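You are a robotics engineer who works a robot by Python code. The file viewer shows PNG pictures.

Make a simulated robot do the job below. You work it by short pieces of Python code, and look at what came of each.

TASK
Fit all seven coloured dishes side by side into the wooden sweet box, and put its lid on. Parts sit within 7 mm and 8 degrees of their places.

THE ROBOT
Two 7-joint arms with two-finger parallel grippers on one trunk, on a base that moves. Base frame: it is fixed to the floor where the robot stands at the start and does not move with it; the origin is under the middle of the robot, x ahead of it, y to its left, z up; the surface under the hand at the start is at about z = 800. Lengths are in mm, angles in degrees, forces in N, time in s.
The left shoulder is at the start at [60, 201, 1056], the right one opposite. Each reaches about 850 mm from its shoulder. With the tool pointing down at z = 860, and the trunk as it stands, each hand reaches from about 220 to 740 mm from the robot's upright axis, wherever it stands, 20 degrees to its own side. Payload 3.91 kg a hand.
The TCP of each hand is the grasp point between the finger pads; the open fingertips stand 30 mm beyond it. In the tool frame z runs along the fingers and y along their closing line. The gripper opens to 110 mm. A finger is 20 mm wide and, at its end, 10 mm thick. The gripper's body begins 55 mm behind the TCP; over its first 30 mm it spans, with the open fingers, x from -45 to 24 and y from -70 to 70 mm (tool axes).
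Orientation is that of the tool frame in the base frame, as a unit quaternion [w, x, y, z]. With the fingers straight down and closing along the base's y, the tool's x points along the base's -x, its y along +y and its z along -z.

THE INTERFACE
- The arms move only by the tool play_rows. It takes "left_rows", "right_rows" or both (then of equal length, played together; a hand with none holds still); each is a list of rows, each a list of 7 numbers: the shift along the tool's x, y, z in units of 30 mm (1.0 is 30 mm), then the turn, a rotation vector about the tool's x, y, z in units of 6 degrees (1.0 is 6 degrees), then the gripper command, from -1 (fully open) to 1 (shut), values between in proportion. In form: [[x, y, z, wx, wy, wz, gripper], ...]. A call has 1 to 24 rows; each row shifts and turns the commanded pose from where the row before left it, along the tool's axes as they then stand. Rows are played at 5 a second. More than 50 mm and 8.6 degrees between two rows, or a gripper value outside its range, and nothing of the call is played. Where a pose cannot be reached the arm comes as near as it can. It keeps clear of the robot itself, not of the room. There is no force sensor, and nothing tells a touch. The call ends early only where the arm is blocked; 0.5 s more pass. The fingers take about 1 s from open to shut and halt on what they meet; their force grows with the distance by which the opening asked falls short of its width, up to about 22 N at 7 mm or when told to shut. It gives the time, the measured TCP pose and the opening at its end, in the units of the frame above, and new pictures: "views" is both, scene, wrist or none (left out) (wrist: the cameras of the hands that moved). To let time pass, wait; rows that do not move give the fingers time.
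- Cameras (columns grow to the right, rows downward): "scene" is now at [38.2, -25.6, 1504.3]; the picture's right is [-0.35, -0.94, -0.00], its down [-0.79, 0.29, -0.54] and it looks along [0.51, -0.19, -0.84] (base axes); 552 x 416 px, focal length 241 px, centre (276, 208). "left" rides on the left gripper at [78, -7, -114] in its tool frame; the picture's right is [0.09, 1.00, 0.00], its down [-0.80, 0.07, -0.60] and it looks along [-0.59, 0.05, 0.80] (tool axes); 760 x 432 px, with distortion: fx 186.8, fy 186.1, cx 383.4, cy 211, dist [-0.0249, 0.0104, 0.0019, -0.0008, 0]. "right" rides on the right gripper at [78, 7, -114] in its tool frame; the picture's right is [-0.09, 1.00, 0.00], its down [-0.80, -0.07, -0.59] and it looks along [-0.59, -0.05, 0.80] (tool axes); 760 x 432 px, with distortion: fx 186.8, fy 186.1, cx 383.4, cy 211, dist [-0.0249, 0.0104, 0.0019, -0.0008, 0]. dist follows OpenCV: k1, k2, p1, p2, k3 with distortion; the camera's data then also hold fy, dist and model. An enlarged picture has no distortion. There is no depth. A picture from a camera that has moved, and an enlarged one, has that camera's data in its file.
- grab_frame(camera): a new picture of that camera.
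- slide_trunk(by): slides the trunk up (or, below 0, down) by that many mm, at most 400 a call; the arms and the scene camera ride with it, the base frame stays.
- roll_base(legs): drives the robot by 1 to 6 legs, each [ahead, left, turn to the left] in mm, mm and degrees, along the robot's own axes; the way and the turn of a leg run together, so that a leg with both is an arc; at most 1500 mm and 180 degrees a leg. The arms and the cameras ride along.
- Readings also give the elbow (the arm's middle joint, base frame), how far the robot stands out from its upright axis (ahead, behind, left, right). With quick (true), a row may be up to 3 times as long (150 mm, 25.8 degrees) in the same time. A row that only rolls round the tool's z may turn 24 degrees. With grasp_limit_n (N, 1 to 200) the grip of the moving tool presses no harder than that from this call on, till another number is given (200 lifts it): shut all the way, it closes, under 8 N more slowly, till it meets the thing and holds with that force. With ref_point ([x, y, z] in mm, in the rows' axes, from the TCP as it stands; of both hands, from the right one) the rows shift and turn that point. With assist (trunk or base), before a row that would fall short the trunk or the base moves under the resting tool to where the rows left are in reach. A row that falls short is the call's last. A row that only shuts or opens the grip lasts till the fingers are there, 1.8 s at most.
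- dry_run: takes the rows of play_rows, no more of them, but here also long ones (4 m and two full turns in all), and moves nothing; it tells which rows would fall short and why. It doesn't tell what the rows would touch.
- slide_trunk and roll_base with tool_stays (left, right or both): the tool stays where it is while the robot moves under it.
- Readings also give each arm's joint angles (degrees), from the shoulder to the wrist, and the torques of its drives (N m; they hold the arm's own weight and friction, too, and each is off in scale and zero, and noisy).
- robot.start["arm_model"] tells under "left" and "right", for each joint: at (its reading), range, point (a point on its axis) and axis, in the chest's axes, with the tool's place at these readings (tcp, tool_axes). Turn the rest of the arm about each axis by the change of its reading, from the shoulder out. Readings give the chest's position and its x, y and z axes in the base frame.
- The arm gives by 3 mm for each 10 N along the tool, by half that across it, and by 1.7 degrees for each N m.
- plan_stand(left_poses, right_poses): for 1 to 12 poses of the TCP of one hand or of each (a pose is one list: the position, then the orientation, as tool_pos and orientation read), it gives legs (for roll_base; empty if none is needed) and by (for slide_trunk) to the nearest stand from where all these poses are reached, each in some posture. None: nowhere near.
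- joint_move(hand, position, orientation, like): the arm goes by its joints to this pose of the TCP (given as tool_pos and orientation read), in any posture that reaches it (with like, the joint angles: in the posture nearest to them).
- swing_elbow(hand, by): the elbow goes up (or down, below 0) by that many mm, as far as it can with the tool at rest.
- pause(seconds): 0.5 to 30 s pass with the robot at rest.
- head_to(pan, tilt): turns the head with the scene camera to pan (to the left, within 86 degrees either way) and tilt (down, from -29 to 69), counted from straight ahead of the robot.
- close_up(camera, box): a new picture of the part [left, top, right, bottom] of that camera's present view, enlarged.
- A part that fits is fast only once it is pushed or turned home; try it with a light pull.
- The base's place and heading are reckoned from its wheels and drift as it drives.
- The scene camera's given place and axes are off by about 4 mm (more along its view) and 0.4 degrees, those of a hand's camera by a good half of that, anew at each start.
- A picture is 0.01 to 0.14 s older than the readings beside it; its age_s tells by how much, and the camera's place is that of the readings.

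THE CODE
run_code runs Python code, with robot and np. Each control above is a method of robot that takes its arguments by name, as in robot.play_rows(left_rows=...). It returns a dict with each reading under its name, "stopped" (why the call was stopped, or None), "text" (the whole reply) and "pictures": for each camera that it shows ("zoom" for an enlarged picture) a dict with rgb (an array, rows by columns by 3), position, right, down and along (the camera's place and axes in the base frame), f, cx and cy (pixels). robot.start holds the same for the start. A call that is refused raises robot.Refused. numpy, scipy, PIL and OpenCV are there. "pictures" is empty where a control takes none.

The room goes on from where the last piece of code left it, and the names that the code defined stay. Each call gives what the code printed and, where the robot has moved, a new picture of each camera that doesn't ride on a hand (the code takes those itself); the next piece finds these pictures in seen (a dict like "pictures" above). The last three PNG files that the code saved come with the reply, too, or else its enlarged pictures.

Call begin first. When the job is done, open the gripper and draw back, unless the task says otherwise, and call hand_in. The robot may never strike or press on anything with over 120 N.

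Request:
begin()

```text
The code runs in /workdir/runs/start0.
time: 0.0
left_tool_pos: [445.7, 22.6, 1082.1]
left_orientation: [0.0, 0.0, 1.0, 0.0]
left_opening: 110.1
left_joint angles: [-36.3, 31.1, -5.0, 84.2, -14.8, 76.1, 36.7]
left_joint torques: [-5.4, -13.11, 0.64, -3.88, -0.17, -0.18, -0.03]
left_elbow: [201.7, 203.4, 1364.9]
right_tool_pos: [324.8, -304.5, 1053.8]
right_orientation: [-0.001, 0.0, 1.0, 0.0]
right_opening: 110.0
right_joint angles: [-12.1, -4.7, -16.7, 115.2, -22.9, 69.3, 3.6]
right_joint torques: [-1.55, -3.1, 1.91, -5.16, 0.03, 0.03, 0.05]
right_elbow: [35.0, -321.1, 1371.3]
trunk travel left (down, up): [-500.0, 90.0]
robot x, y, heading: [0.8, -0.5, -0.2]
stands out: [497.0, 287.0, 297.0, 386.0]
chest position: [0.8, 0.7, 1056.1]
chest axes: [[1.0, 0.0, -0.0013], [0.0, 1.0, 0.0007], [0.0013, -0.0007, 1.0]]
head pan, tilt: [-20.4, 57.1]
at 0 s; pictures: scene
```

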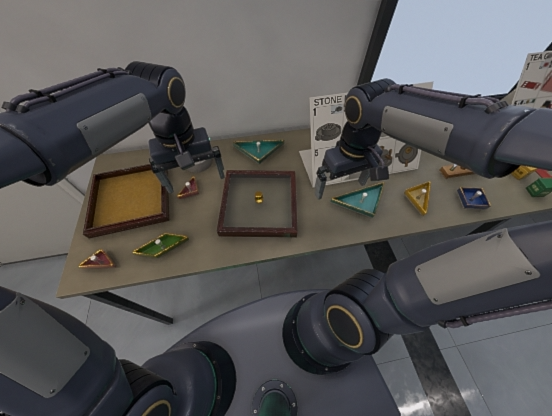

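```python
print(robot.start.keys())
print(robot.start['arm_model'])
from PIL import Image
def save(p,name):
    Image.fromarray(p['rgb']).save(name)
r=robot.close_up('scene',[60,120,310,310]); save(r['pictures']['zoom'],'a.png'); print(r['text'])
r=robot.grab_frame('left'); save(r['pictures']['left'],'b.png'); print({k:v for k,v in r['pictures']['left'].items() if k!='rgb'})
r=robot.grab_frame('right'); save(r['pictures']['right'],'c.png')
```

```text
dict_keys(['stopped', 'text', 'time', 'left_tool_pos', 'left_orientation', 'left_opening', 'left_joint angles', 'left_joint torques', 'left_elbow', 'right_tool_pos', 'right_orientation', 'right_opening', 'right_joint angles', 'right_joint torques', 'right_elbow', 'trunk travel left (down, up)', 'robot x, y, heading', 'stands out', 'chest position', 'chest axes', 'head pan, tilt', 'pictures', 'arm_model'])
{'left': {'at': [-36.27, 31.1, -5.04, 84.15, -14.81, 76.08, 36.71], 'range': [[-129.0, 129.0], [-84.0, 118.0], [-147.0, 147.0], [2.0, 152.0], [-164.0, 164.0], [-115.0, 115.0], [-172.0, 172.0]], 'point': [[58.8, 146.8, -151.0], [58.6, 202.1, 0.2], [100.7, 202.9, 92.4], [198.9, 204.5, 307.6], [276.7, 146.6, 283.8], [441.8, 23.5, 233.1], [442.0, 23.4, 163.1]], 'axis': [[-0.0013, 0.3435, 0.9392], [0.592, 0.7571, -0.2762], [-0.4153, -0.0071, -0.9097], [0.529, 0.8116, -0.2478], [-0.7785, 0.5804, 0.2388], [0.5978, 0.8017, 0.0005], [-0.0017, 0.0007, 1.0]], 'slides': [False, False, False, False, False, False, False], 'tcp': [442.2, 23.3, 28.1], 'tool_axes': [[-1.0, 0.0, -0.0017], [0.0, 1.0, -0.0007], [0.0017, -0.0007, -1.0]]}, 'right': {'at': [-12.05, -4.74, -16.66, 115.17, -22.89, 69.28, 3.6], 'range': [[-129.0, 129.0], [-84.0, 118.0], [-147.0, 147.0], [2.0, 152.0], [-164.0, 164.0], [-115.0, 115.0], [-172.0, 172.0]], 'point': [[58.8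, -145.6, -150.8], [58.6, -200.7, 0.4], [50.3, -236.9, 94.8], [30.8, -321.5, 314.9], [124.1, -315.6, 279.7], [322.3, -303.2, 205.0], [322.4, -303.2, 135.0]], 'axis': [[0.0013, 0.3423, -0.9396], [-0.2093, 0.9189, 0.3344], [-0.0821, -0.3573, 0.9304], [0.0789, 0.9283, 0.3635], [0.9341, 0.0585, -0.3523], [-0.0628, 0.998, -0.0006], [0.0017, -0.0005, -1.0]], 'slides': [False, False, False, False, False, False, False], 'tcp': [322.6, -303.3, 0.0], 'tool_axes': [[-1.0, 0.0, -0.0017], [0.0, 1.0, -0.0005], [0.0017, -0.0005, -1.0]]}}
Traceback (most recent call last):
  File "code1", line 6, in <module>
    r=robot.close_up('scene',[60,120,310,310]); save(r['pictures']['zoom'],'a.png'); print(r['text'])
TypeError: Robot.__getattr__.<locals>.call() takes 0 positional arguments but 2 were given
at 0 s; pictures: none, as the robot has not moved
```

```python
r=robot.close_up(camera='scene',box=[60,120,310,310]); save(r['pictures']['zoom'],'a.png'); print(r['text']); print({k:v for k,v in r['pictures']['zoom'].items() if k!='rgb'})
r=robot.grab_frame(camera='left'); save(r['pictures']['left'],'b.png'); print({k:v for k,v in r['pictures']['left'].items() if k!='rgb'})
r=robot.grab_frame(camera='right'); save(r['pictures']['right'],'c.png')
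```

```text
2.19 times; it has an f, cx and cy of its own
{'position': array([  38.2,  -25.6, 1504.3]), 'right': array([-3.483e-01, -9.374e-01, -2.000e-04]), 'down': array([-0.7875,  0.2927, -0.5424]), 'along': array([ 0.5085, -0.1887, -0.8402]), 'f': 527.8, 'cx': 475.2, 'cy': 192.7, 'age_s': 0.043}
{'position': array([ 367.5,   15.3, 1194.7]), 'right': array([-0.088 ,  0.9961,  0.0016]), 'down': array([0.8017, 0.0699, 0.5936]), 'along': array([ 0.5913,  0.0535, -0.8048]), 'f': 186.8, 'cx': 383.4, 'cy': 211.0, 'fy': 186.1, 'dist': array([-0.0249,  0.0104,  0.0019, -0.0008,  0.    ]), 'model': 'radial', 'age_s': 0.043}
at 0 s; pictures: a.png, b.png, c.png
```

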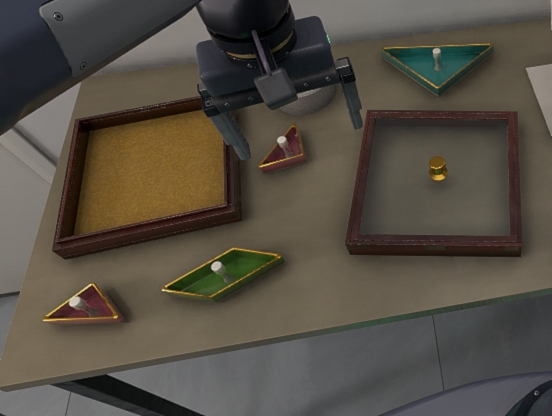

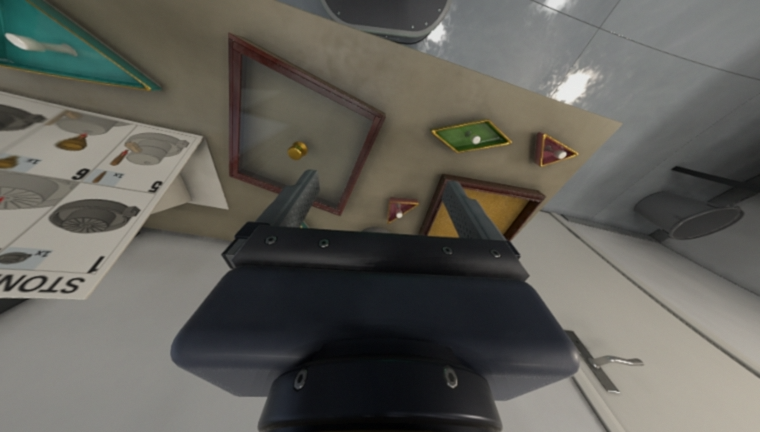

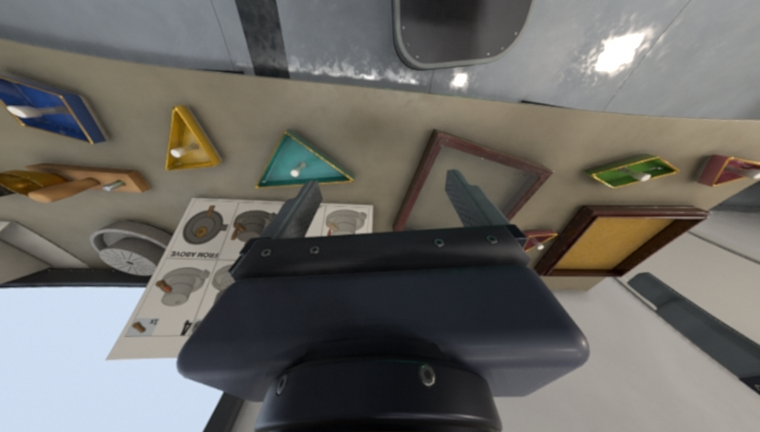

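```python
r=robot.close_up(camera='scene',box=[310,140,530,260]); save(r['pictures']['zoom'],'a.png'); 
r=robot.close_up(camera='scene',box=[70,150,200,280]); save(r['pictures']['zoom'],'b.png'); 
r=robot.close_up(camera='scene',box=[190,125,320,245]); save(r['pictures']['zoom'],'c.png'); 
```

```text
at 0 s; pictures: a.png, b.png, c.png
```

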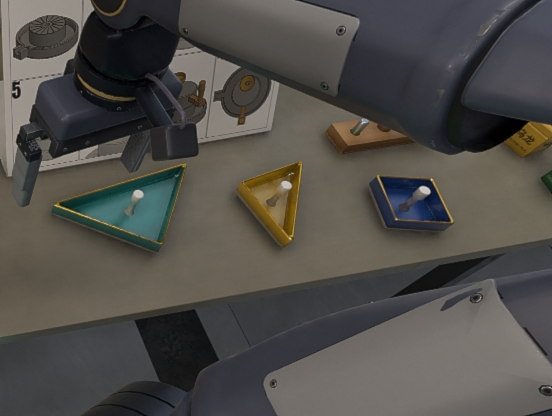

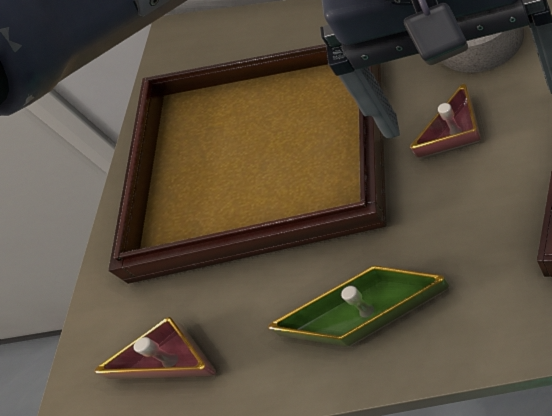

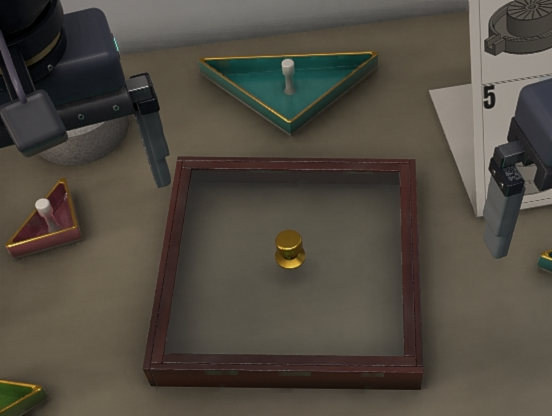

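```python
import cv2, json
from scipy.spatial.transform import Rotation as Rot
def cam_R(p): 
    M=np.array([p['right'],p['down'],p['along']],float)
    U,_,Vt=np.linalg.svd(M); return U@Vt
def proj(p,X):
    X=np.atleast_2d(np.array(X,float)); c=(X-p['position'])@cam_R(p).T
    x=c[:,0]/c[:,2]; y=c[:,1]/c[:,2]
    if 'dist' in p and p['dist'] is not None:
        k1,k2,p1,p2,k3=p['dist']; r2=x*x+y*y; k=1+k1*r2+k2*r2*r2+k3*r2**3
        x,y=x*k+2*p1*x*y+p2*(r2+2*x*x), y*k+p1*(r2+2*y*y)+2*p2*x*y
    uv=np.stack([p['cx']+p['f']*x,p['cy']+p.get('fy',p['f'])*y],1)
    uv[c[:,2]<=1]=-9999
    return uv
def ray(p,uv):
    uv=np.atleast_2d(np.array(uv,float))
    if 'dist' in p and p['dist'] is not None:
        K=np.array([[p['f'],0,p['cx']],[0,p['fy'],p['cy']],[0,0,1]])
        n=cv2.undistortPointsIter(uv.reshape(-1,1,2),K,np.array(p['dist'],float),None,None,(3,50,1e-9)).reshape(-1,2)
    else:
        n=(uv-[p['cx'],p['cy']])/p['f']
    d=np.c_[n,np.ones(len(n))]@cam_R(p)
    return d/np.linalg.norm(d,axis=1,keepdims=True)
def bp(p,uv,z):
    d=ray(p,uv); t=(z-p['position'][2])/d[:,2]
    return p['position']+d*t[:,None]
def tri(obs):
    A=np.zeros((3,3)); b=np.zeros(3)
    for p,uv in obs:
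        d=ray(p,uv)[0]; M=np.eye(3)-np.outer(d,d); A+=M; b+=M@p['position']
    X=np.linalg.solve(A,b)
    return X,[np.round(proj(p,X)[0]-uv,1) for p,uv in obs]
def ortho(p,xr,yr,z,s=1.0,grid=50):
    # image up = +x, left = +y
    H=int((xr[1]-xr[0])*s); W=int((yr[1]-yr[0])*s)
    xs=xr[1]-(np.arange(H)+.5)/s; ys=yr[1]-(np.arange(W)+.5)/s
    XX,YY=np.meshgrid(xs,ys,indexing='ij')
    uv=proj(p,np.c_[XX.ravel(),YY.ravel(),np.full(XX.size,z)]).astype(np.float32)-PIXOFF
    im=cv2.remap(p['rgb'],uv[:,0].reshape(H,W),uv[:,1].reshape(H,W),cv2.INTER_CUBIC)
    if grid:
        ov=im.copy()
        for x in np.arange(np.ceil(xr[0]/grid)*grid,xr[1],grid):
            r_=int((xr[1]-x)*s); cv2.line(ov,(0,r_),(W,r_),(255,255,255),1); cv2.putText(im,str(int(x)),(2,r_-2),0,0.35,(255,255,0),1);cv2.putText(ov,str(int(x)),(2,r_-2),0,0.35,(255,255,0),1)
        for y in np.arange(np.ceil(yr[0]/grid)*grid,yr[1],grid):
            c_=int((yr[1]-y)*s); cv2.line(ov,(c_,0),(c_,H),(255,255,255),1); cv2.putText(im,str(int(y)),(c_+2,10),0,0.35,(255,255,0),1);cv2.putText(ov,str(int(y)),(c_+2,10),0,0.35,(255,255,0),1)
        im=cv2.addWeighted(im,.75,ov,.25,0)
    return im
PIXOFF=0.0
def sv(im,name): Image.fromarray(im).save(name)
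r=robot.close_up(camera='scene',box=[40,110,310,310]); p1=r['pictures']['zoom']
r=robot.close_up(camera='scene',box=[280,100,552,304]); p2=r['pictures']['zoom']
sv(ortho(p1,(200,850),(-350,500),800,1.2),'a.png')
sv(ortho(p2,(0,750),(-1050,-200),800,1.2),'b.png')
```

```text
at 0 s; pictures: a.png, b.png
```

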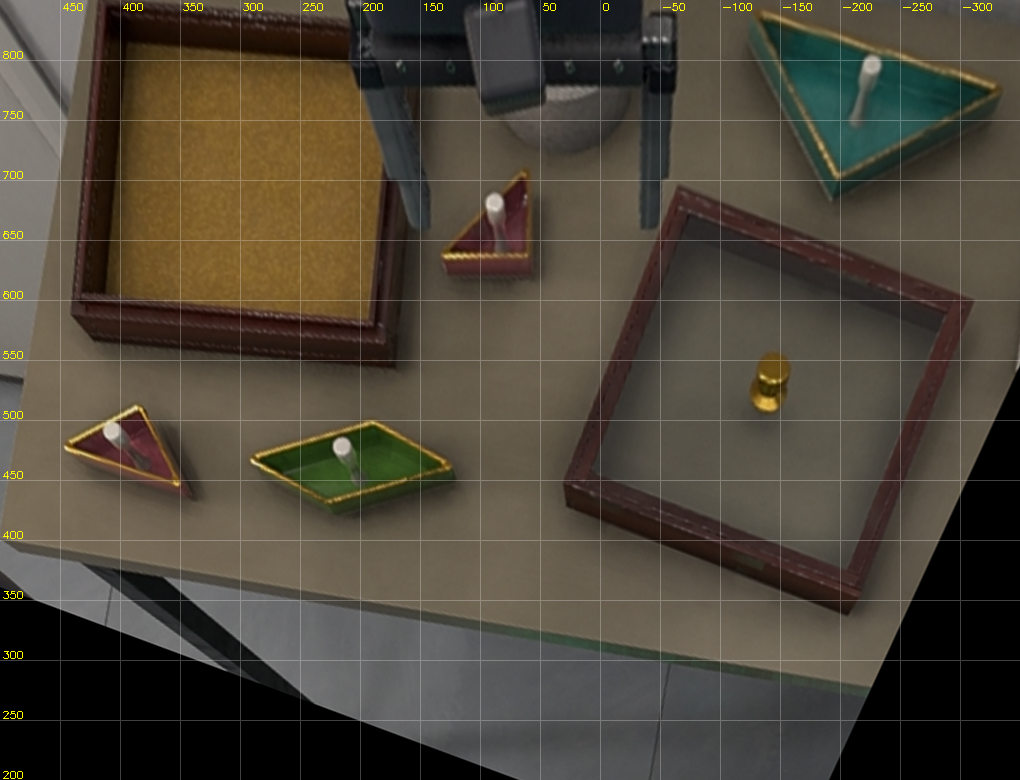

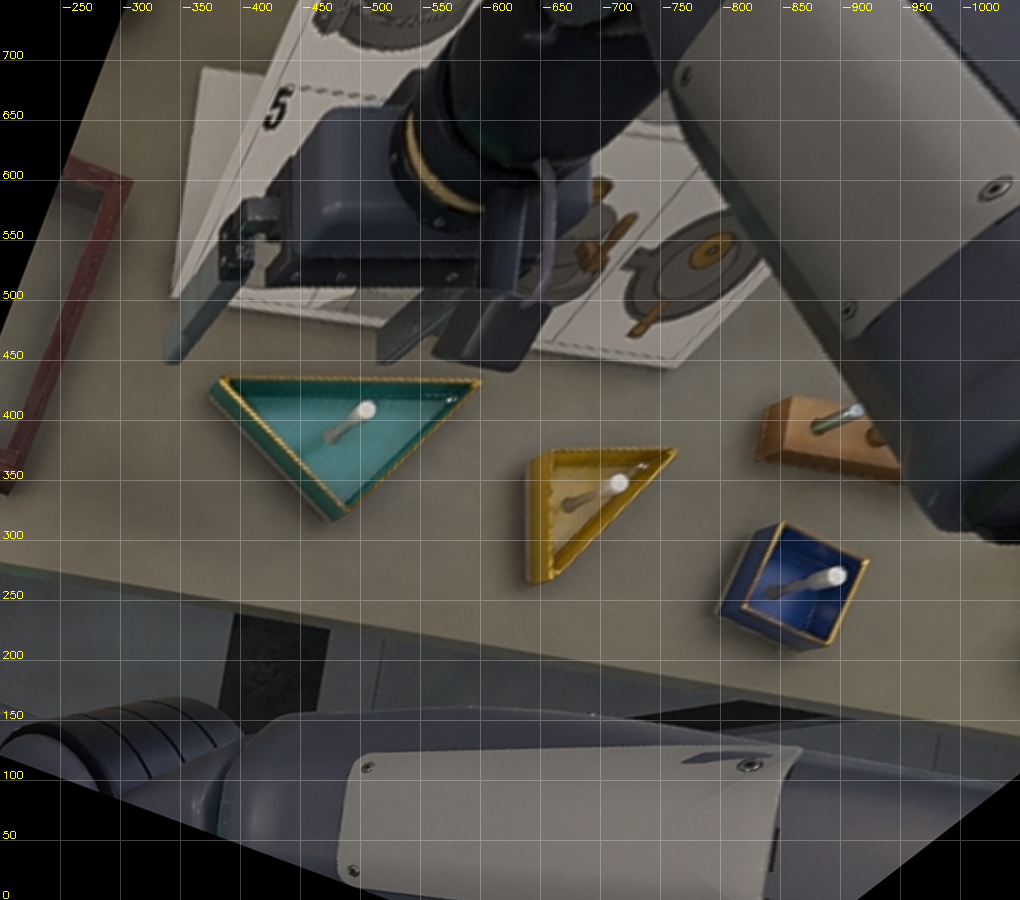

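```python
r=robot.head_to(pan=25,tilt=60); save(r['pictures']['scene'],'a.png'); hs1=r['pictures']['scene']
r=robot.head_to(pan=-65,tilt=55); save(r['pictures']['scene'],'b.png'); hs2=r['pictures']['scene']
r=robot.head_to(pan=0,tilt=35); save(r['pictures']['scene'],'c.png'); print(r['text'])
```

```text
time: 5.3
left_tool_pos: [445.8, 22.2, 1082.5]
left_orientation: [0.0, 0.0, 1.0, 0.001]
left_opening: 110.1
left_joint angles: [-36.3, 31.2, -5.0, 84.0, -14.8, 76.2, 36.7]
left_joint torques: [-5.36, -13.04, 0.39, -3.74, -0.12, -0.1, -0.03]
left_elbow: [200.1, 202.1, 1364.3]
right_tool_pos: [325.0, -304.9, 1054.0]
right_orientation: [-0.001, 0.0, 1.0, 0.001]
right_opening: 110.0
right_joint angles: [-12.0, -4.7, -16.7, 115.1, -22.8, 69.4, 3.5]
right_joint torques: [-1.5, -2.93, 2.03, -5.19, 0.02, 0.05, 0.04]
right_elbow: [35.0, -321.1, 1371.3]
trunk travel left (down, up): [-500.0, 90.0]
robot x, y, heading: [0.8, -0.5, -0.2]
stands out: [498.0, 287.0, 297.0, 386.0]
chest position: [0.8, 0.7, 1056.1]
chest axes: [[1.0, 0.0, -0.0014], [0.0, 1.0, 0.0007], [0.0014, -0.0007, 1.0]]
head pan, tilt: [-0.1, 35.1]
at 5 s; pictures: scene, a.png, b.png, c.png
```

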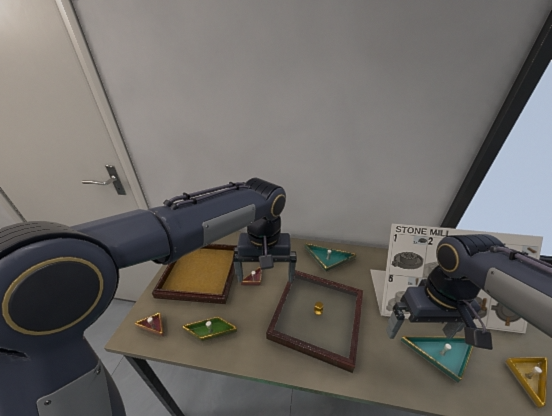

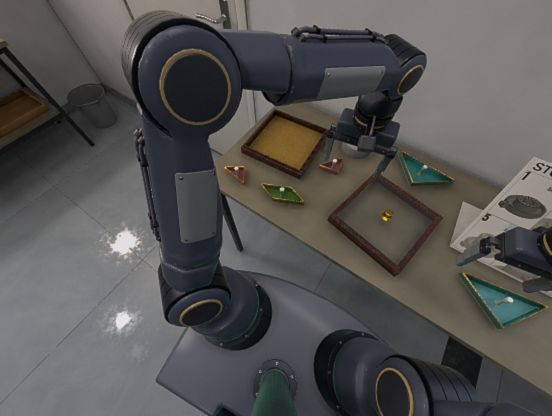

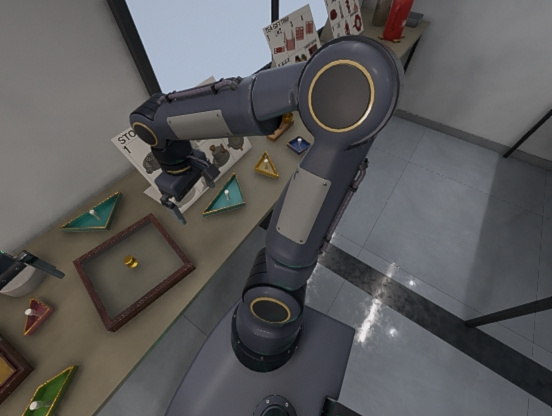

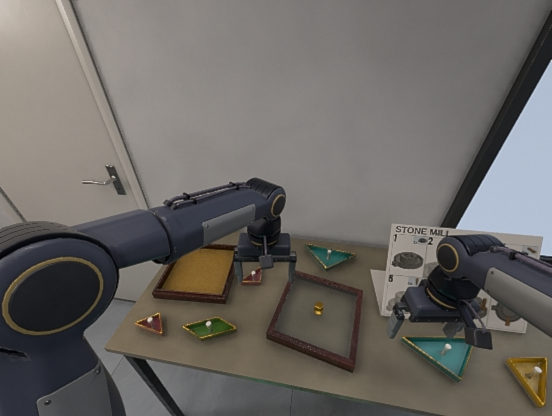

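```python
R0=np.diag([-1.,1,-1])
def Rz(a): return Rot.from_euler('z',a,degrees=True).as_matrix()
def down(yaw,pitch=0): return Rz(yaw)@R0@Rot.from_euler('y',pitch,degrees=True).as_matrix()
def q2R(q): return Rot.from_quat([q[1],q[2],q[3],q[0]]).as_matrix()
def R2q(R):
    q=Rot.from_matrix(R).as_quat(); return [float(q[3]),float(q[0]),float(q[1]),float(q[2])]
ST={'r':r}
GR={'left':-1.0,'right':-1.0}
def upd(r): ST['r']=r; return r
def pose(h): return np.array(ST['r'][h+'_tool_pos'],float), q2R(ST['r'][h+'_orientation'])
def yaw_of(R):
    M=R@R0.T; return np.degrees(np.arctan2(M[1,0]-M[0,1],M[0,0]+M[1,1]))
def mkrows(p,R,p1,R1,g,step=30,astep=7,ease=True):
    rv=Rot.from_matrix(R.T@R1).as_rotvec(); ang=np.degrees(np.linalg.norm(rv)); d=np.linalg.norm(p1-p)
    n=max(1,int(np.ceil(max(d/step,ang/astep))))
    if ease and n>=2:
        w=np.r_[0.35,0.7,np.ones(n-1),0.7,0.35]
    else: w=np.ones(n)
    w=w/w.sum()
    rows=[]; Rc=R.copy()
    for wi in w:
        dp=Rc.T@((p1-p)*wi)
        rows.append([float(v) for v in np.r_[dp/30,np.degrees(rv*wi)/6,g]])
        Rc=Rc@Rot.from_rotvec(rv*wi).as_matrix()
    return rows
def brief(r,h):
    p,R=pose(h); tilt=np.degrees(np.arccos(np.clip(-R[2,2],-1,1)))
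    print(h,'pos',p,'yaw %.1f tilt %.1f'%(yaw_of(R),tilt),'open',r[h+'_opening'],'J',r[h+'_joint angles'],'t',r['time'],('STOPPED: '+str(r['stopped'])) if r['stopped'] else '')
def play(h,rows,**kw):
    for i in range(0,len(rows),24):
        r=upd(robot.play_rows(**{h+'_rows':rows[i:i+24]},**kw))
        if r['stopped']: break
    return r
def move(h,p1,R1=None,g=None,step=30,astep=7,quiet=False,**kw):
    p,R=pose(h)
    if R1 is None: R1=R
    if g is not None: GR[h]=g
    r=play(h,mkrows(p,R,np.array(p1,float),R1,GR[h],step,astep),**kw)
    if not quiet or r['stopped']: brief(r,h)
    return r
def dry(h,wps):
    p,R=pose(h); rows=[]
    for p1,R1 in wps:
        p1=np.array(p1,float)
        rows+=mkrows(p,R,p1,R1,GR[h],step=400,astep=60,ease=False); p,R=p1,R1
    return robot.dry_run(**{h+'_rows':rows})['text']
def P(p,yaw): return [float(v) for v in p]+R2q(down(yaw))
print(robot.plan_stand(left_poses=[P((600,400,860),0),P((780,400,860),0),P((780,200,860),0),P((600,200,860),0),P((690,300,960),0)])['text'])
print(dry('left',[((600,300,1000),down(0)),((690,300,950),down(0))]))
print(dry('left',[((465,375,1000),down(0)),((465,375,860),down(0))]))
```

```text
legs: [[300.0, 0.0, 0.0]]
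by: -200.0
every row is in reach
every row is in reach
at 5 s; pictures: scene
```

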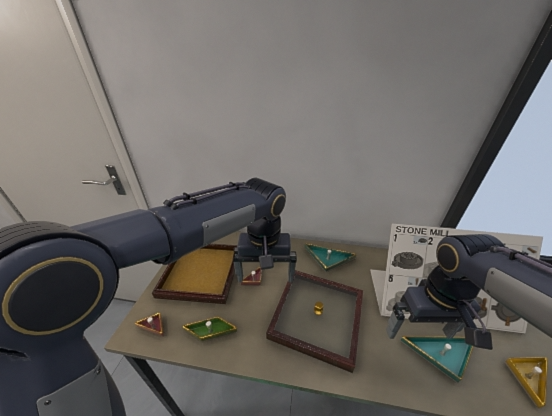

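```python
r=move('left',(600,300,1030),down(0))
def grab(h):
    r=robot.grab_frame(camera=h); p=r['pictures'][h]; p['tool']=pose(h) if h!='scene' else None; p['hand']=h; return p
def zoom(h,box):
    r=robot.close_up(camera=h,box=[int(round(b)) for b in box]); p=r['pictures']['zoom']; p['tool']=pose(h) if h!='scene' else None; p['hand']=h; return p
w1=grab('left'); save(w1,'a.png')
z1=zoom('left',[280,40,490,200]); save(z1,'b.png'); print({k:v for k,v in z1.items() if k!='rgb'}, z1['rgb'].shape)
```

```text
left pos [ 598.8  301.4 1030.6] yaw 0.0 tilt 0.0 open 110.1 J [-1.5, 42.9, -10.1, 55.7, -13.4, 80.1, -3.7] t 9.1 
{'position': array([ 521. ,  293.4, 1145. ]), 'right': array([-0.0884,  0.9961,  0.0016]), 'down': array([0.803 , 0.0703, 0.5919]), 'along': array([ 0.5894,  0.0536, -0.8061]), 'f': 493.3, 'cx': 374.9, 'cy': 463.4, 'age_s': 0.014, 'tool': (array([ 598.8,  301.4, 1030.6]), array([[-1.,  0.,  0.],
       [ 0.,  1.,  0.],
       [ 0.,  0., -1.]])), 'hand': 'left'} (434, 760, 3)
at 9 s; pictures: scene, a.png, b.png
```

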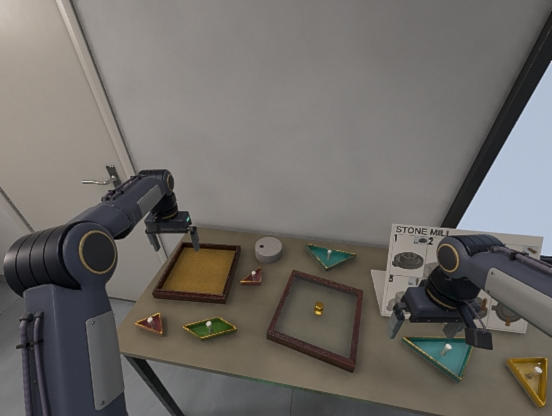

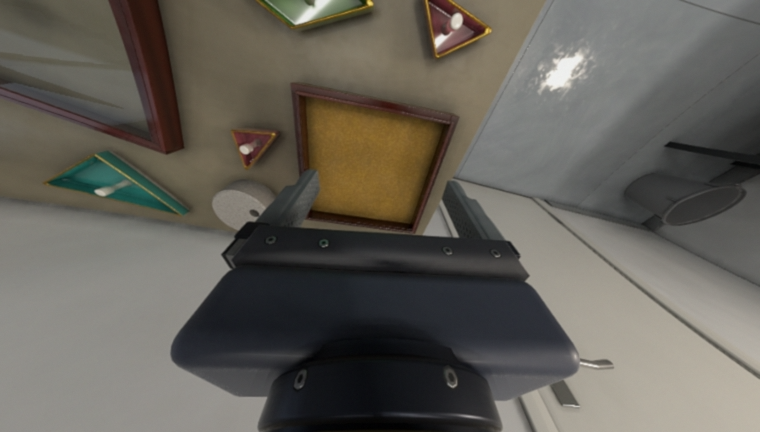

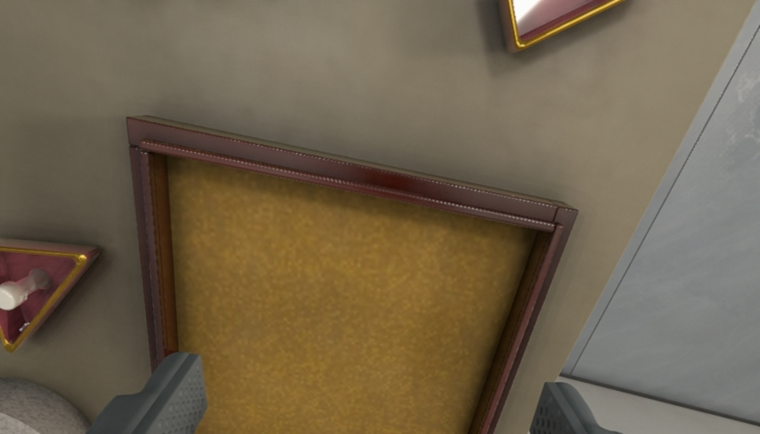

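```python
def zoom_at(h,X,half_mm,w=None):
    # zoom on a world point
    if w is None: w=grab(h)
    X=np.array(X,float)
    pts=[X+[a*half_mm,b*half_mm,0] for a in(-1,1) for b in(-1,1)]
    uv=proj(w,pts); Hh,Ww=w['rgb'].shape[:2]
    c=proj(w,X)[0]
    l,t=uv.min(0); r_,b=uv.max(0)
    l=max(0,l);t=max(0,t);r_=min(Ww,r_);b=min(Hh,b)
    return zoom(h,[l,t,r_,b])
r=move('left',(480,290,960),down(0))
w=grab('left'); save(w,'a.png')
za=zoom_at('left',(465,375,825),55,w); save(za,'b.png')
zb=zoom_at('left',(450,200,825),75,w); save(zb,'c.png')
print(za['f'],zb['f'])
```

```text
left pos [478.4 289.  959. ] yaw 0.0 tilt 0.2 open 110.1 J [-3.0, 28.0, -12.3, 94.9, -17.2, 56.0, 1.7] t 11.1 
838.0 512.0
at 11 s; pictures: scene, a.png, b.png, c.png
```

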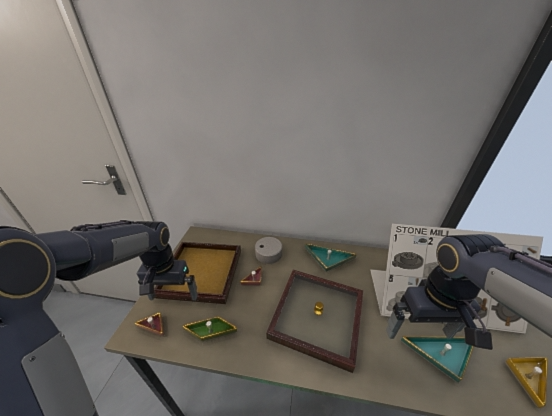

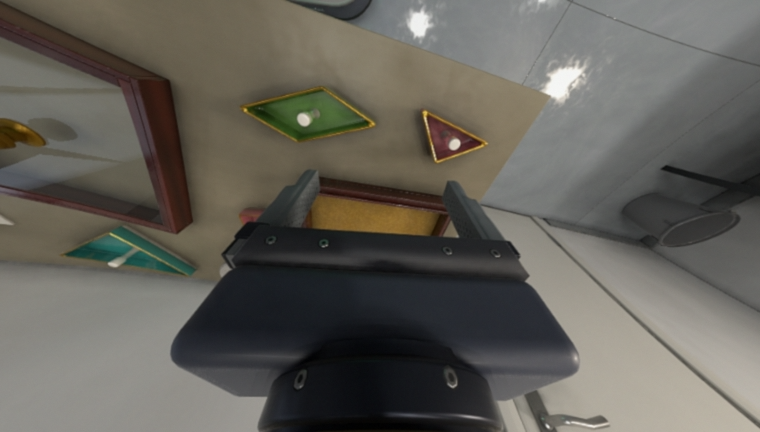

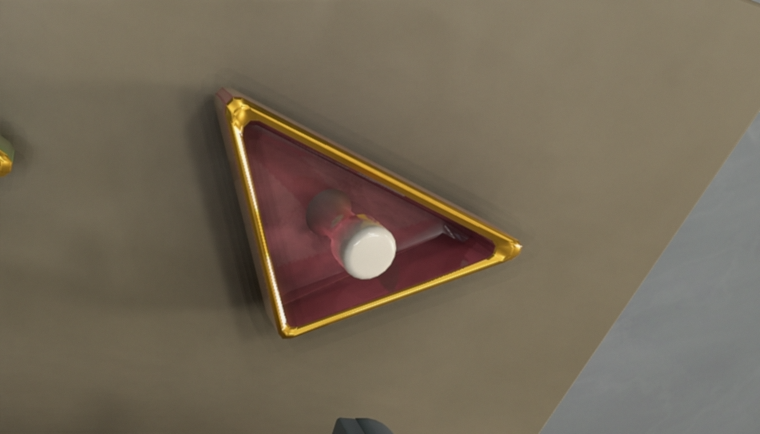

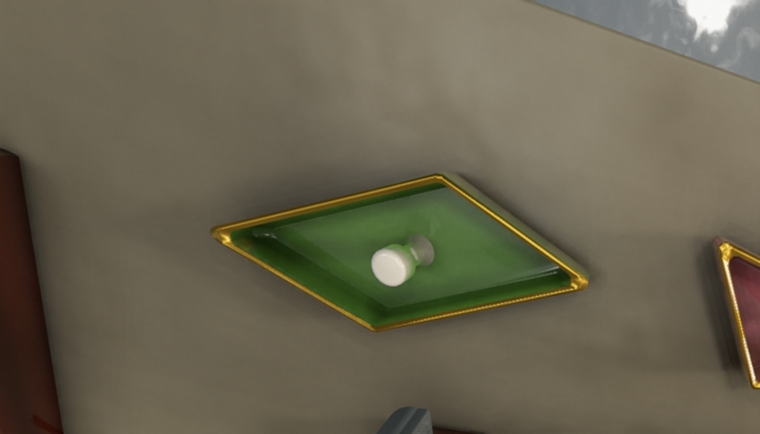

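```python
V=[(za,'red2'),(zb,'green')]; WV=[w]
def montage(ims,cols=3,sc=0.5):
    ims=[cv2.resize(i,None,fx=sc,fy=sc,interpolation=cv2.INTER_AREA) for i in ims]
    h=max(i.shape[0] for i in ims); w_=max(i.shape[1] for i in ims)
    rows=(len(ims)+cols-1)//cols
    M=np.zeros((rows*h,cols*w_,3),np.uint8)
    for k,i in enumerate(ims):
        M[k//cols*h:k//cols*h+i.shape[0],k%cols*w_:k%cols*w_+i.shape[1]]=i
    return M
for pos,yaw,pit in [((450,290,950),60,0),((430,290,960),120,0),((430,290,1010),0,0),((450,280,950),-60,0),((440,290,960),-120,0)]:
    t=dry('left',[(pos,down(yaw,pit))])
    if 'every row' not in t: print(pos,yaw,t); continue
    r=move('left',pos,down(yaw,pit)); upd(robot.pause(seconds=0.5))
    w=grab('left'); WV.append(w)
    V.append((zoom_at('left',(465,375,825),55,w),'red2')); V.append((zoom_at('left',(450,200,825),75,w),'green'))
sv(montage([v[0]['rgb'] for v in V],3,0.5),'a.png')
```

```text
left pos [450.8 289.6 950.6] yaw 60.0 tilt 0.3 open 110.1 J [-13.0, 26.5, -26.2, 101.4, -10.6, 51.5, 56.0] t 13.8 
left pos [429.  289.3 960.1] yaw 120.5 tilt 0.4 open 110.1 J [-25.5, 25.4, -41.7, 105.7, -3.5, 50.1, 110.0] t 17.1 
left pos [ 430.4  289.7 1008.4] yaw -0.1 tilt 0.2 open 110.1 J [-9.9, 16.8, -17.6, 101.5, -17.1, 61.1, 1.1] t 22.1 
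left pos [451.6 281.2 952.3] yaw -60.3 tilt 0.0 open 110.1 J [0.7, 24.6, -6.7, 102.0, -21.7, 53.1, -54.0] t 25.6 
left pos [438.3 289.4 958.4] yaw -120.2 tilt 0.0 open 110.1 J [10.8, 22.0, 4.8, 103.6, -26.9, 55.3, -110.8] t 28.9
at 29 s; pictures: scene, a.png
```

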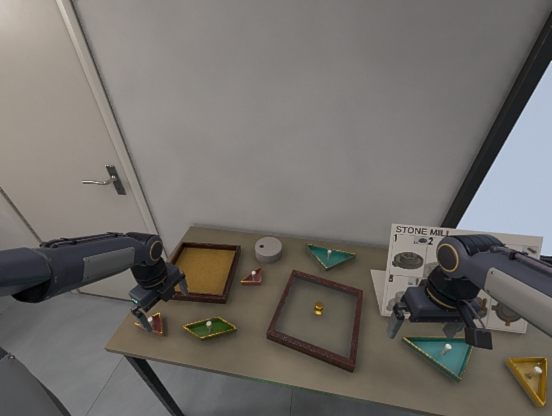

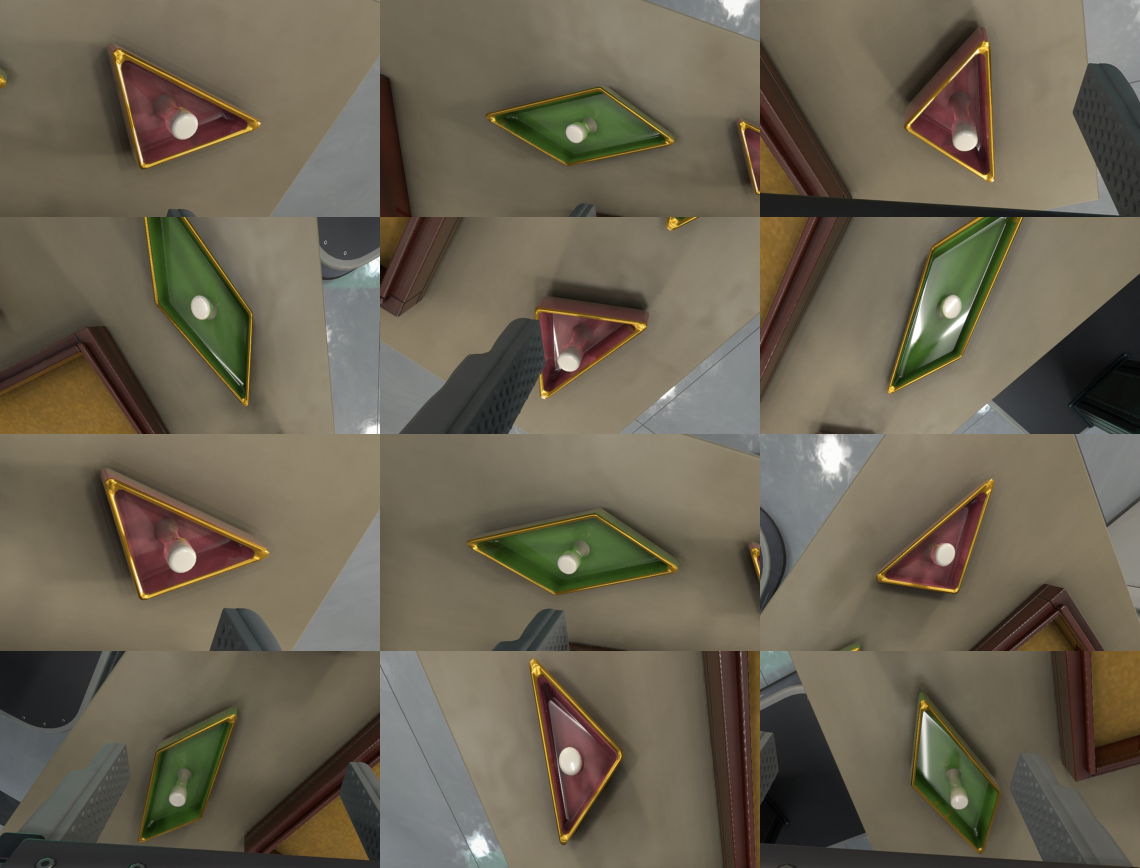

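```python
from scipy.optimize import least_squares
from scipy.ndimage import map_coordinates, gaussian_filter
print(tri([(V[0][0],(369,250)),(V[2][0],(408,278)),(V[8][0],(368,238))]))
print(tri([(V[0][0],(287,333)),(V[2][0],((908-760)*2,127*2)),(V[8][0],((958-760)*2,(590-434)*2))]))
print(tri([(V[1][0],(389,268)),(V[3][0],(400,(308-217)*2)),(V[9][0],(177*2,(798-651)*2))]))
CAL={'left':np.zeros(6),'right':np.zeros(6),'scene':np.zeros(6)}
def corr(p,c=None):
    if p.get('corrected'): p=p['raw']
    if c is None: c=CAL[p['hand']]
    Rc=cam_R(p)  # rows: cam axes in the world
    q=dict(p); q['position']=p['position']+Rc.T@c[:3]
    R2=Rot.from_rotvec(np.radians(c[3:6])).as_matrix()@Rc
    q['right'],q['down'],q['along']=R2; q['corrected']=True; q['raw']=p
    return q
def goldness(rgb):
    f=rgb.astype(float); R,G,B=f[...,0],f[...,1],f[...,2]
    return np.minimum(R,G*1.35)-B*1.15
def rim_points(p,poly,search=3.0,half=1.4,n_per_mm=0.4,margin=8,minc=18):
    # ridge points of the gold rim near the 3D polygon's sides; returns list of (side, uv)
    if 'gold' not in p: p['gold']=gaussian_filter(goldness(p['rgb']),0.6)
    g=p['gold']; Hh,Ww=g.shape; out=[]
    for i in range(len(poly)):
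        a,b=poly[i],poly[(i+1)%len(poly)]; L=np.linalg.norm(b-a); t=(b-a)/L
        for s in np.linspace(margin,L-margin,max(3,int((L-2*margin)*n_per_mm))):
            X=a+t*s; u0=proj(p,X)[0]; u1=proj(p,X+t)[0]
            if not(6<u0[0]<Ww-6 and 6<u0[1]<Hh-6): continue
            d=u1-u0; d/=np.linalg.norm(d); nn=np.array([-d[1],d[0]])
            depth=(X-p['position'])@p['along']; sc=p['f']/depth
            ks=np.arange(-(search+2.5*half)*sc,(search+2.5*half)*sc,0.25)
            pr=np.mean([map_coordinates(g,[u0[1]+nn[1]*ks+d[1]*o,u0[0]+nn[0]*ks+d[0]*o],order=1,mode='nearest') for o in(-2,-1,0,1,2)],0)
            k=np.argmax(np.where(abs(ks)<=search*sc,pr,-1e9)); w_=int(2.5*half*sc/0.25)
            if k-w_<0 or k+w_>=len(pr): continue
            lo=pr[k-w_:k+1].min(); hi=pr[k:k+w_+1].min()
            if pr[k]-max(lo,hi)<minc: continue
            th=(pr[k]+max(lo,hi))/2*0.9+0.1*max(lo,hi)
            idx=np.where(pr[k-w_:k+w_+1]>th)[0]
            c=(ks[k-w_+idx[0]]+ks[k-w_+idx[-1]])/2
            out.append((i,u0+nn*c,(ks[k-w_+idx[-1]]-ks[k-w_+idx[0]])/sc))
    return out
def line_res(p,poly,pts):
    # distance (mm, at the object) of the rays from the sides
    if not len(pts): return np.zeros(0)
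    ii=np.array([q[0] for q in pts]); d=ray(p,np.array([q[1] for q in pts]))
    a=poly[ii]; b=poly[(ii+1)%len(poly)]
    n=np.cross(d,b-a); n/=np.linalg.norm(n,axis=1,keepdims=True)
    return np.sum((a-p['position'])*n,1)
def draw(p,polys,pts=None,col=(0,255,255),im=None):
    im=p['rgb'].copy() if im is None else im
    for poly in polys:
        for i in range(len(poly)):
            a,b=poly[i],poly[(i+1)%len(poly)]
            uv=proj(p,np.linspace(a,b,12))
            if (uv>-9000).all(): cv2.polylines(im,[np.round(uv*16).astype(np.int32)],False,col,1,cv2.LINE_AA,4)
    for q in pts or []:
        cv2.circle(im,tuple(int(round(v)) for v in q[1]),1,(255,0,255),-1)
    return im
```

```text
(array([459.51387193, 372.00334361, 845.28745372]), [array([0.1, 1.5]), array([ 3.9, -2.7]), array([2. , 1.6])])
(array([490.1604312 , 362.43259352, 828.06544496]), [array([1.8, 1.4]), array([-0.8, -0.8]), array([-1.3,  0. ])])
(array([447.69637286, 197.51619953, 847.32889222]), [array([1.5, 0.2]), array([ 1.9, -2.7]), array([1.7, 1.8])])
at 29 s; pictures: none, as the robot has not moved
```

```python
zr=826
polys={'red2':bp(za,[(235,105),(515,247),(287,333)],zr),'green':bp(zb,[(219,234),(441,179),(582,284),(374,327)],zr)}
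def unpack(x):
    c=x[:6]; zr=x[6]
    return c,{'red2':np.c_[x[7:13].reshape(3,2),np.full(3,zr)],'green':np.c_[x[13:21].reshape(4,2),np.full(4,zr)]}
x=np.r_[np.zeros(6),zr,polys['red2'][:,:2].ravel(),polys['green'][:,:2].ravel()]
for it,srch in enumerate([4,3,2,1.5]):
    c,pl=unpack(x)
    PTS=[rim_points(corr(p,c),pl[n],search=srch) for p,n in V]
    def res(x):
        c,pl=unpack(x)
        return np.concatenate([line_res(corr(p,c),pl[n],pts) for (p,n),pts in zip(V,PTS)]+[c[:3]/3*0.5,c[3:]/0.3*0.5])
    s=least_squares(res,x,loss='soft_l1',f_scale=0.3); x=s.x
    print(np.round(x[:7],2),np.sqrt(np.mean(s.fun**2)),np.median(abs(s.fun)),len(s.fun))
c,pl=unpack(x)
for n in pl:
    print(n,np.round(pl[n],1),np.round(np.linalg.norm(pl[n]-np.roll(pl[n],-1,0),axis=1),2))
print('width',np.median([q[2] for pts in PTS for q in pts]))
sv(montage([draw(corr(p,c),[pl[n]],pts) for (p,n),pts in zip(V,PTS)],3,0.6),'a.png')
```

```text
[-1.060e+00 -2.182e+01  2.274e+01  9.900e-01 -5.400e-01  4.700e-01
  8.005e+02] 0.48308821983590317 0.2256249151319916 1015
[-1.070e+00 -2.292e+01  2.421e+01  9.900e-01 -5.500e-01  4.800e-01
  7.987e+02] 0.5085016396839196 0.23251412108463043 1058
[-1.0800e+00 -2.3130e+01  2.4460e+01  1.0000e+00 -5.6000e-01  5.0000e-01
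  7.9832e+02] 0.5032986721712936 0.23417573788172774 1052
[-1.0800e+00 -2.2940e+01  2.4210e+01  9.9000e-01 -5.6000e-01  5.1000e-01
  7.9849e+02] 0.496278396268262 0.23500393998393676 1050
red2 [[428.5 330.2 798.5]
 [457.4 422.6 798.5]
 [489.3 361.7 798.5]] [96.85 68.75 68.49]
green [[446.2 117.7 798.5]
 [417.3 215.9 798.5]
 [450.4 277.6 798.5]
 [479.5 180.  798.5]] [102.37  69.96 101.77  70.6 ]
width 2.4342115467232537
at 29 s; pictures: a.png
```

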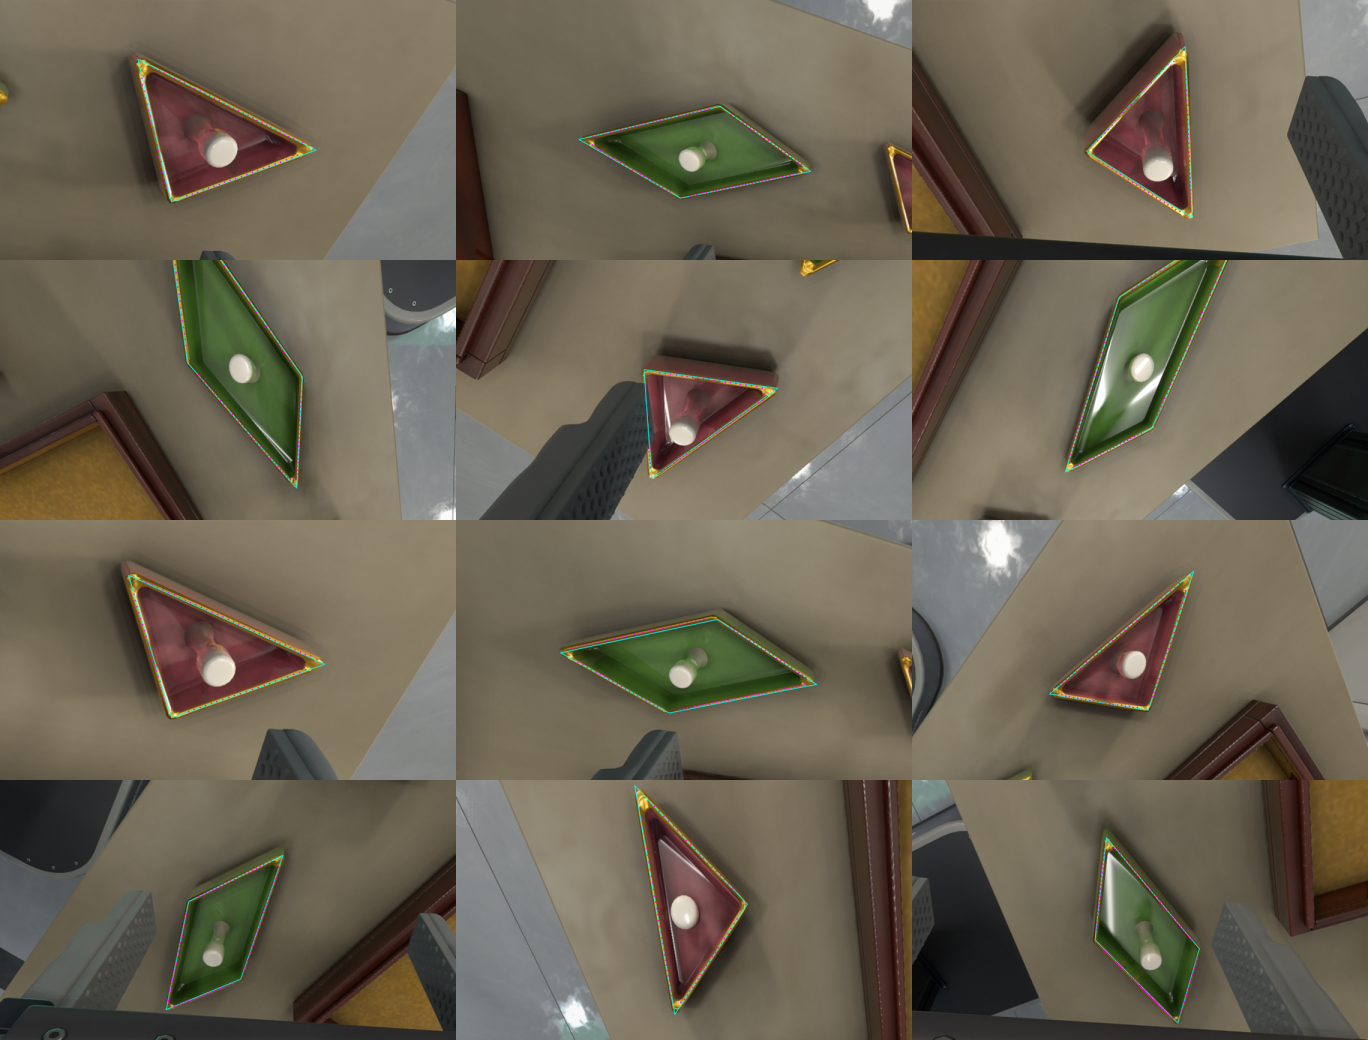

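```python
def tiltR(yaw,pit,rol): return down(yaw)@Rot.from_euler('yx',[pit,rol],degrees=True).as_matrix()
move('left',(440,290,980),down(-40))
for pos,Rr in [((480,290,960),tiltR(0,25,0)),((440,290,960),tiltR(0,-15,0)),((450,290,970),tiltR(0,0,25)),((450,290,970),tiltR(0,0,-25)),((470,290,915),tiltR(0,0,0))]:
    t=dry('left',[(pos,Rr)])
    if 'every row' not in t: print(pos,t); continue
    r=move('left',pos,Rr); upd(robot.pause(seconds=0.5))
    w=grab('left'); WV.append(w)
    V.append((zoom_at('left',(459,372,825),55,w),'red2')); V.append((zoom_at('left',(448,198,825),75,w),'green'))
sv(montage([v[0]['rgb'] for v in V[12:]],3,0.5),'a.png')
```

```text
left pos [439.7 290.4 980.4] yaw -39.9 tilt 0.3 open 110.1 J [-0.7, 20.2, -8.5, 101.7, -20.1, 57.6, -36.2] t 32.7 
left pos [481.1 290.7 960.2] yaw -0.2 tilt 24.6 open 110.1 J [-3.5, 42.8, -16.1, 73.9, -11.7, 86.5, -3.2] t 35.1 
left pos [439.  288.8 959.1] yaw 0.2 tilt 14.8 open 110.1 J [-7.4, 16.0, -18.5, 114.5, -20.6, 33.5, 3.6] t 37.7 
left pos [449.7 290.7 970.6] yaw -0.2 tilt 25.0 open 110.1 J [12.2, 24.2, -8.3, 95.4, 9.0, 62.5, -24.3] t 40.2 
left pos [449.7 290.5 970.1] yaw 0.1 tilt 25.0 open 110.1 J [-25.5, 29.4, -27.1, 104.0, -38.9, 57.3, 25.3] t 43.3 
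left pos [469.8 290.  916. ] yaw 0.3 tilt 0.1 open 110.1 J [-3.0, 31.4, -15.4, 98.8, -16.0, 48.2, 0.8] t 45.7
at 46 s; pictures: scene, a.png
```

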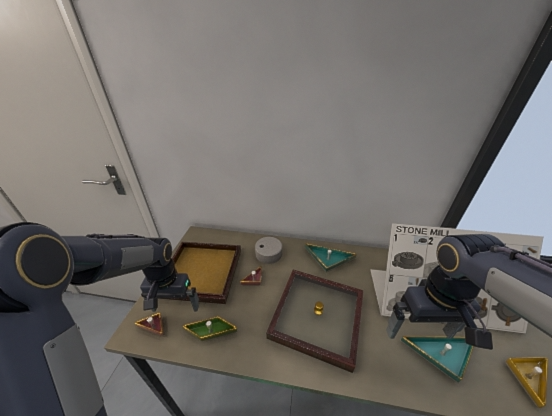

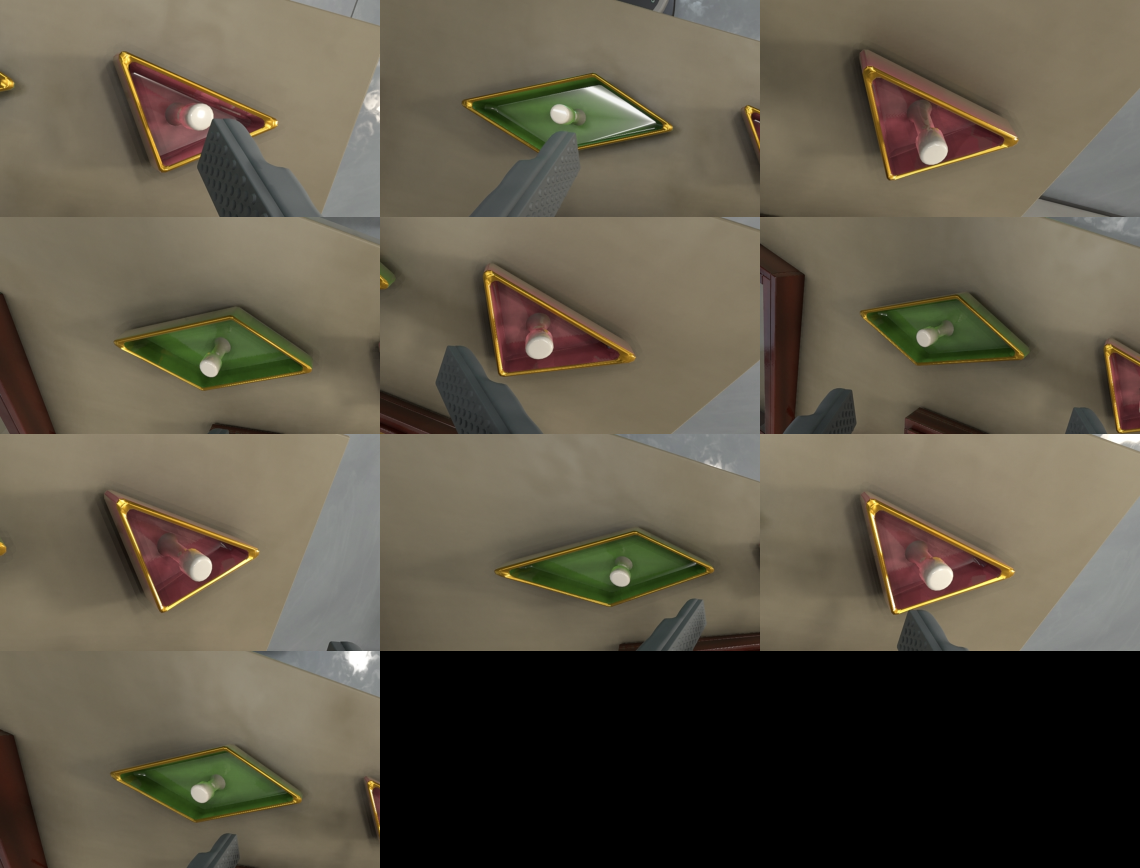

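```python
NV=len(V)//2
def unpack(x):
    c=x[:6]; zr=x[6]
    return c,{'red2':np.c_[x[7:13].reshape(3,2),np.full(3,zr)],'green':np.c_[x[13:21].reshape(4,2),np.full(4,zr)]},x[21:].reshape(NV,6)
x=np.r_[np.zeros(6),zr,polys['red2'][:,:2].ravel(),polys['green'][:,:2].ravel(),np.zeros(NV*6)]
for it,srch in enumerate([4,3,2]):
    c,pl,nu=unpack(x)
    PTS=[rim_points(corr(p,c+nu[k//2]),pl[n],search=srch) for k,(p,n) in enumerate(V)]
    def res(x):
        c,pl,nu=unpack(x)
        e=np.concatenate([line_res(corr(p,c+nu[k//2]),pl[n],pts) for k,((p,n),pts) in enumerate(zip(V,PTS))])
        e=np.sign(e)*np.sqrt(2*0.09*(np.sqrt(1+e*e/0.09)-1))/0.6
        return np.concatenate([e,c[:3]/2.5,c[3:]/0.25,(nu[:,:3]/0.4).ravel(),(nu[:,3:]/0.1).ravel()])
    s=least_squares(res,x,max_nfev=12); x=s.x
    print(np.round(x[:7],2),np.median(abs(s.fun))*0.6,len(s.fun))
c,pl,nu=unpack(x)
np.set_printoptions(suppress=True,precision=2,linewidth=150)
print(nu); print('sd',np.sqrt(np.diag(np.linalg.inv(s.jac.T@s.jac)))[:7])
for n in pl:
    print(n,np.round(pl[n],1),np.round(np.linalg.norm(pl[n]-np.roll(pl[n],-1,0),axis=1),2))
```

```text
[ 1.3100e+00 -1.4800e+00 -1.3100e+00  1.4000e-01  1.6000e-01 -1.3000e-01
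  8.2451e+02] 0.0535612611451773 1943
[ 1.2800e+00 -1.5400e+00 -1.1600e+00  1.5000e-01  1.6000e-01 -1.3000e-01
  8.2465e+02] 0.05788636909960831 2077
[ 1.3000e+00 -1.5200e+00 -1.1400e+00  1.4000e-01  1.6000e-01 -1.3000e-01
  8.2467e+02] 0.0564857193592557 2077
[[-0.2   0.27 -0.27  0.04  0.08 -0.01]
 [ 0.03 -0.21 -0.53 -0.12  0.   -0.  ]
 [ 0.11 -0.44  0.31 -0.05 -0.02  0.02]
 [ 0.32  0.22  0.57  0.11 -0.14  0.01]
 [-0.43 -0.11  0.   -0.02  0.08  0.08]
 [-0.22  0.04 -0.18 -0.    0.02  0.04]
 [-0.34  0.35  0.17  0.12  0.07 -0.02]
 [-0.18 -0.18  0.35 -0.02  0.04  0.02]
 [-0.16  0.22 -0.04  0.06  0.06 -0.  ]
 [ 0.28 -0.37 -0.34 -0.13 -0.05 -0.03]
 [ 0.82  0.17 -0.06  0.03 -0.13 -0.12]]
sd [0.47 0.6  1.03 0.09 0.13 0.16 1.03]
red2 [[428.8 331.2 824.7]
 [459.9 425.2 824.7]
 [491.6 362.3 824.7]] [99.   70.43 70.07]
green [[443.4 114.3 824.7]
 [415.4 214.3 824.7]
 [450.3 277.1 824.7]
 [478.5 176.6 824.7]] [103.92  71.85 104.37  71.59]
at 46 s; pictures: none, as the robot has not moved
```

```python
CAL['left']=c.copy(); ZR=824.7
POLY0={k:v.copy() for k,v in pl.items()}
move('left',(420,200,980),down(0))
move('left',(400,150,980),down(90))
move('left',(380,100,960),tiltR(160,-25,0))
w=grab('left'); save(w,'a.png'); wb=w
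sv(ortho(hs1,(-200,600),(-400,600),880,0.9),'b.png')
```

```text
left pos [420.3 199.9 979.8] yaw -0.2 tilt 0.2 open 110.1 J [-18.7, 21.0, -13.9, 108.4, -18.8, 54.7, 16.8] t 48.1 
left pos [399.8 150.8 978.3] yaw 89.7 tilt 0.0 open 110.1 J [-39.7, 23.5, -30.2, 111.7, -10.3, 52.0, 107.6] t 52.4 
left pos [378.6  98.8 960.4] yaw 160.3 tilt 24.7 open 110.1 J [-55.1, 50.0, -50.7, 97.4, 13.5, 77.2, 164.8] t 55.6
at 56 s; pictures: scene, a.png, b.png
```

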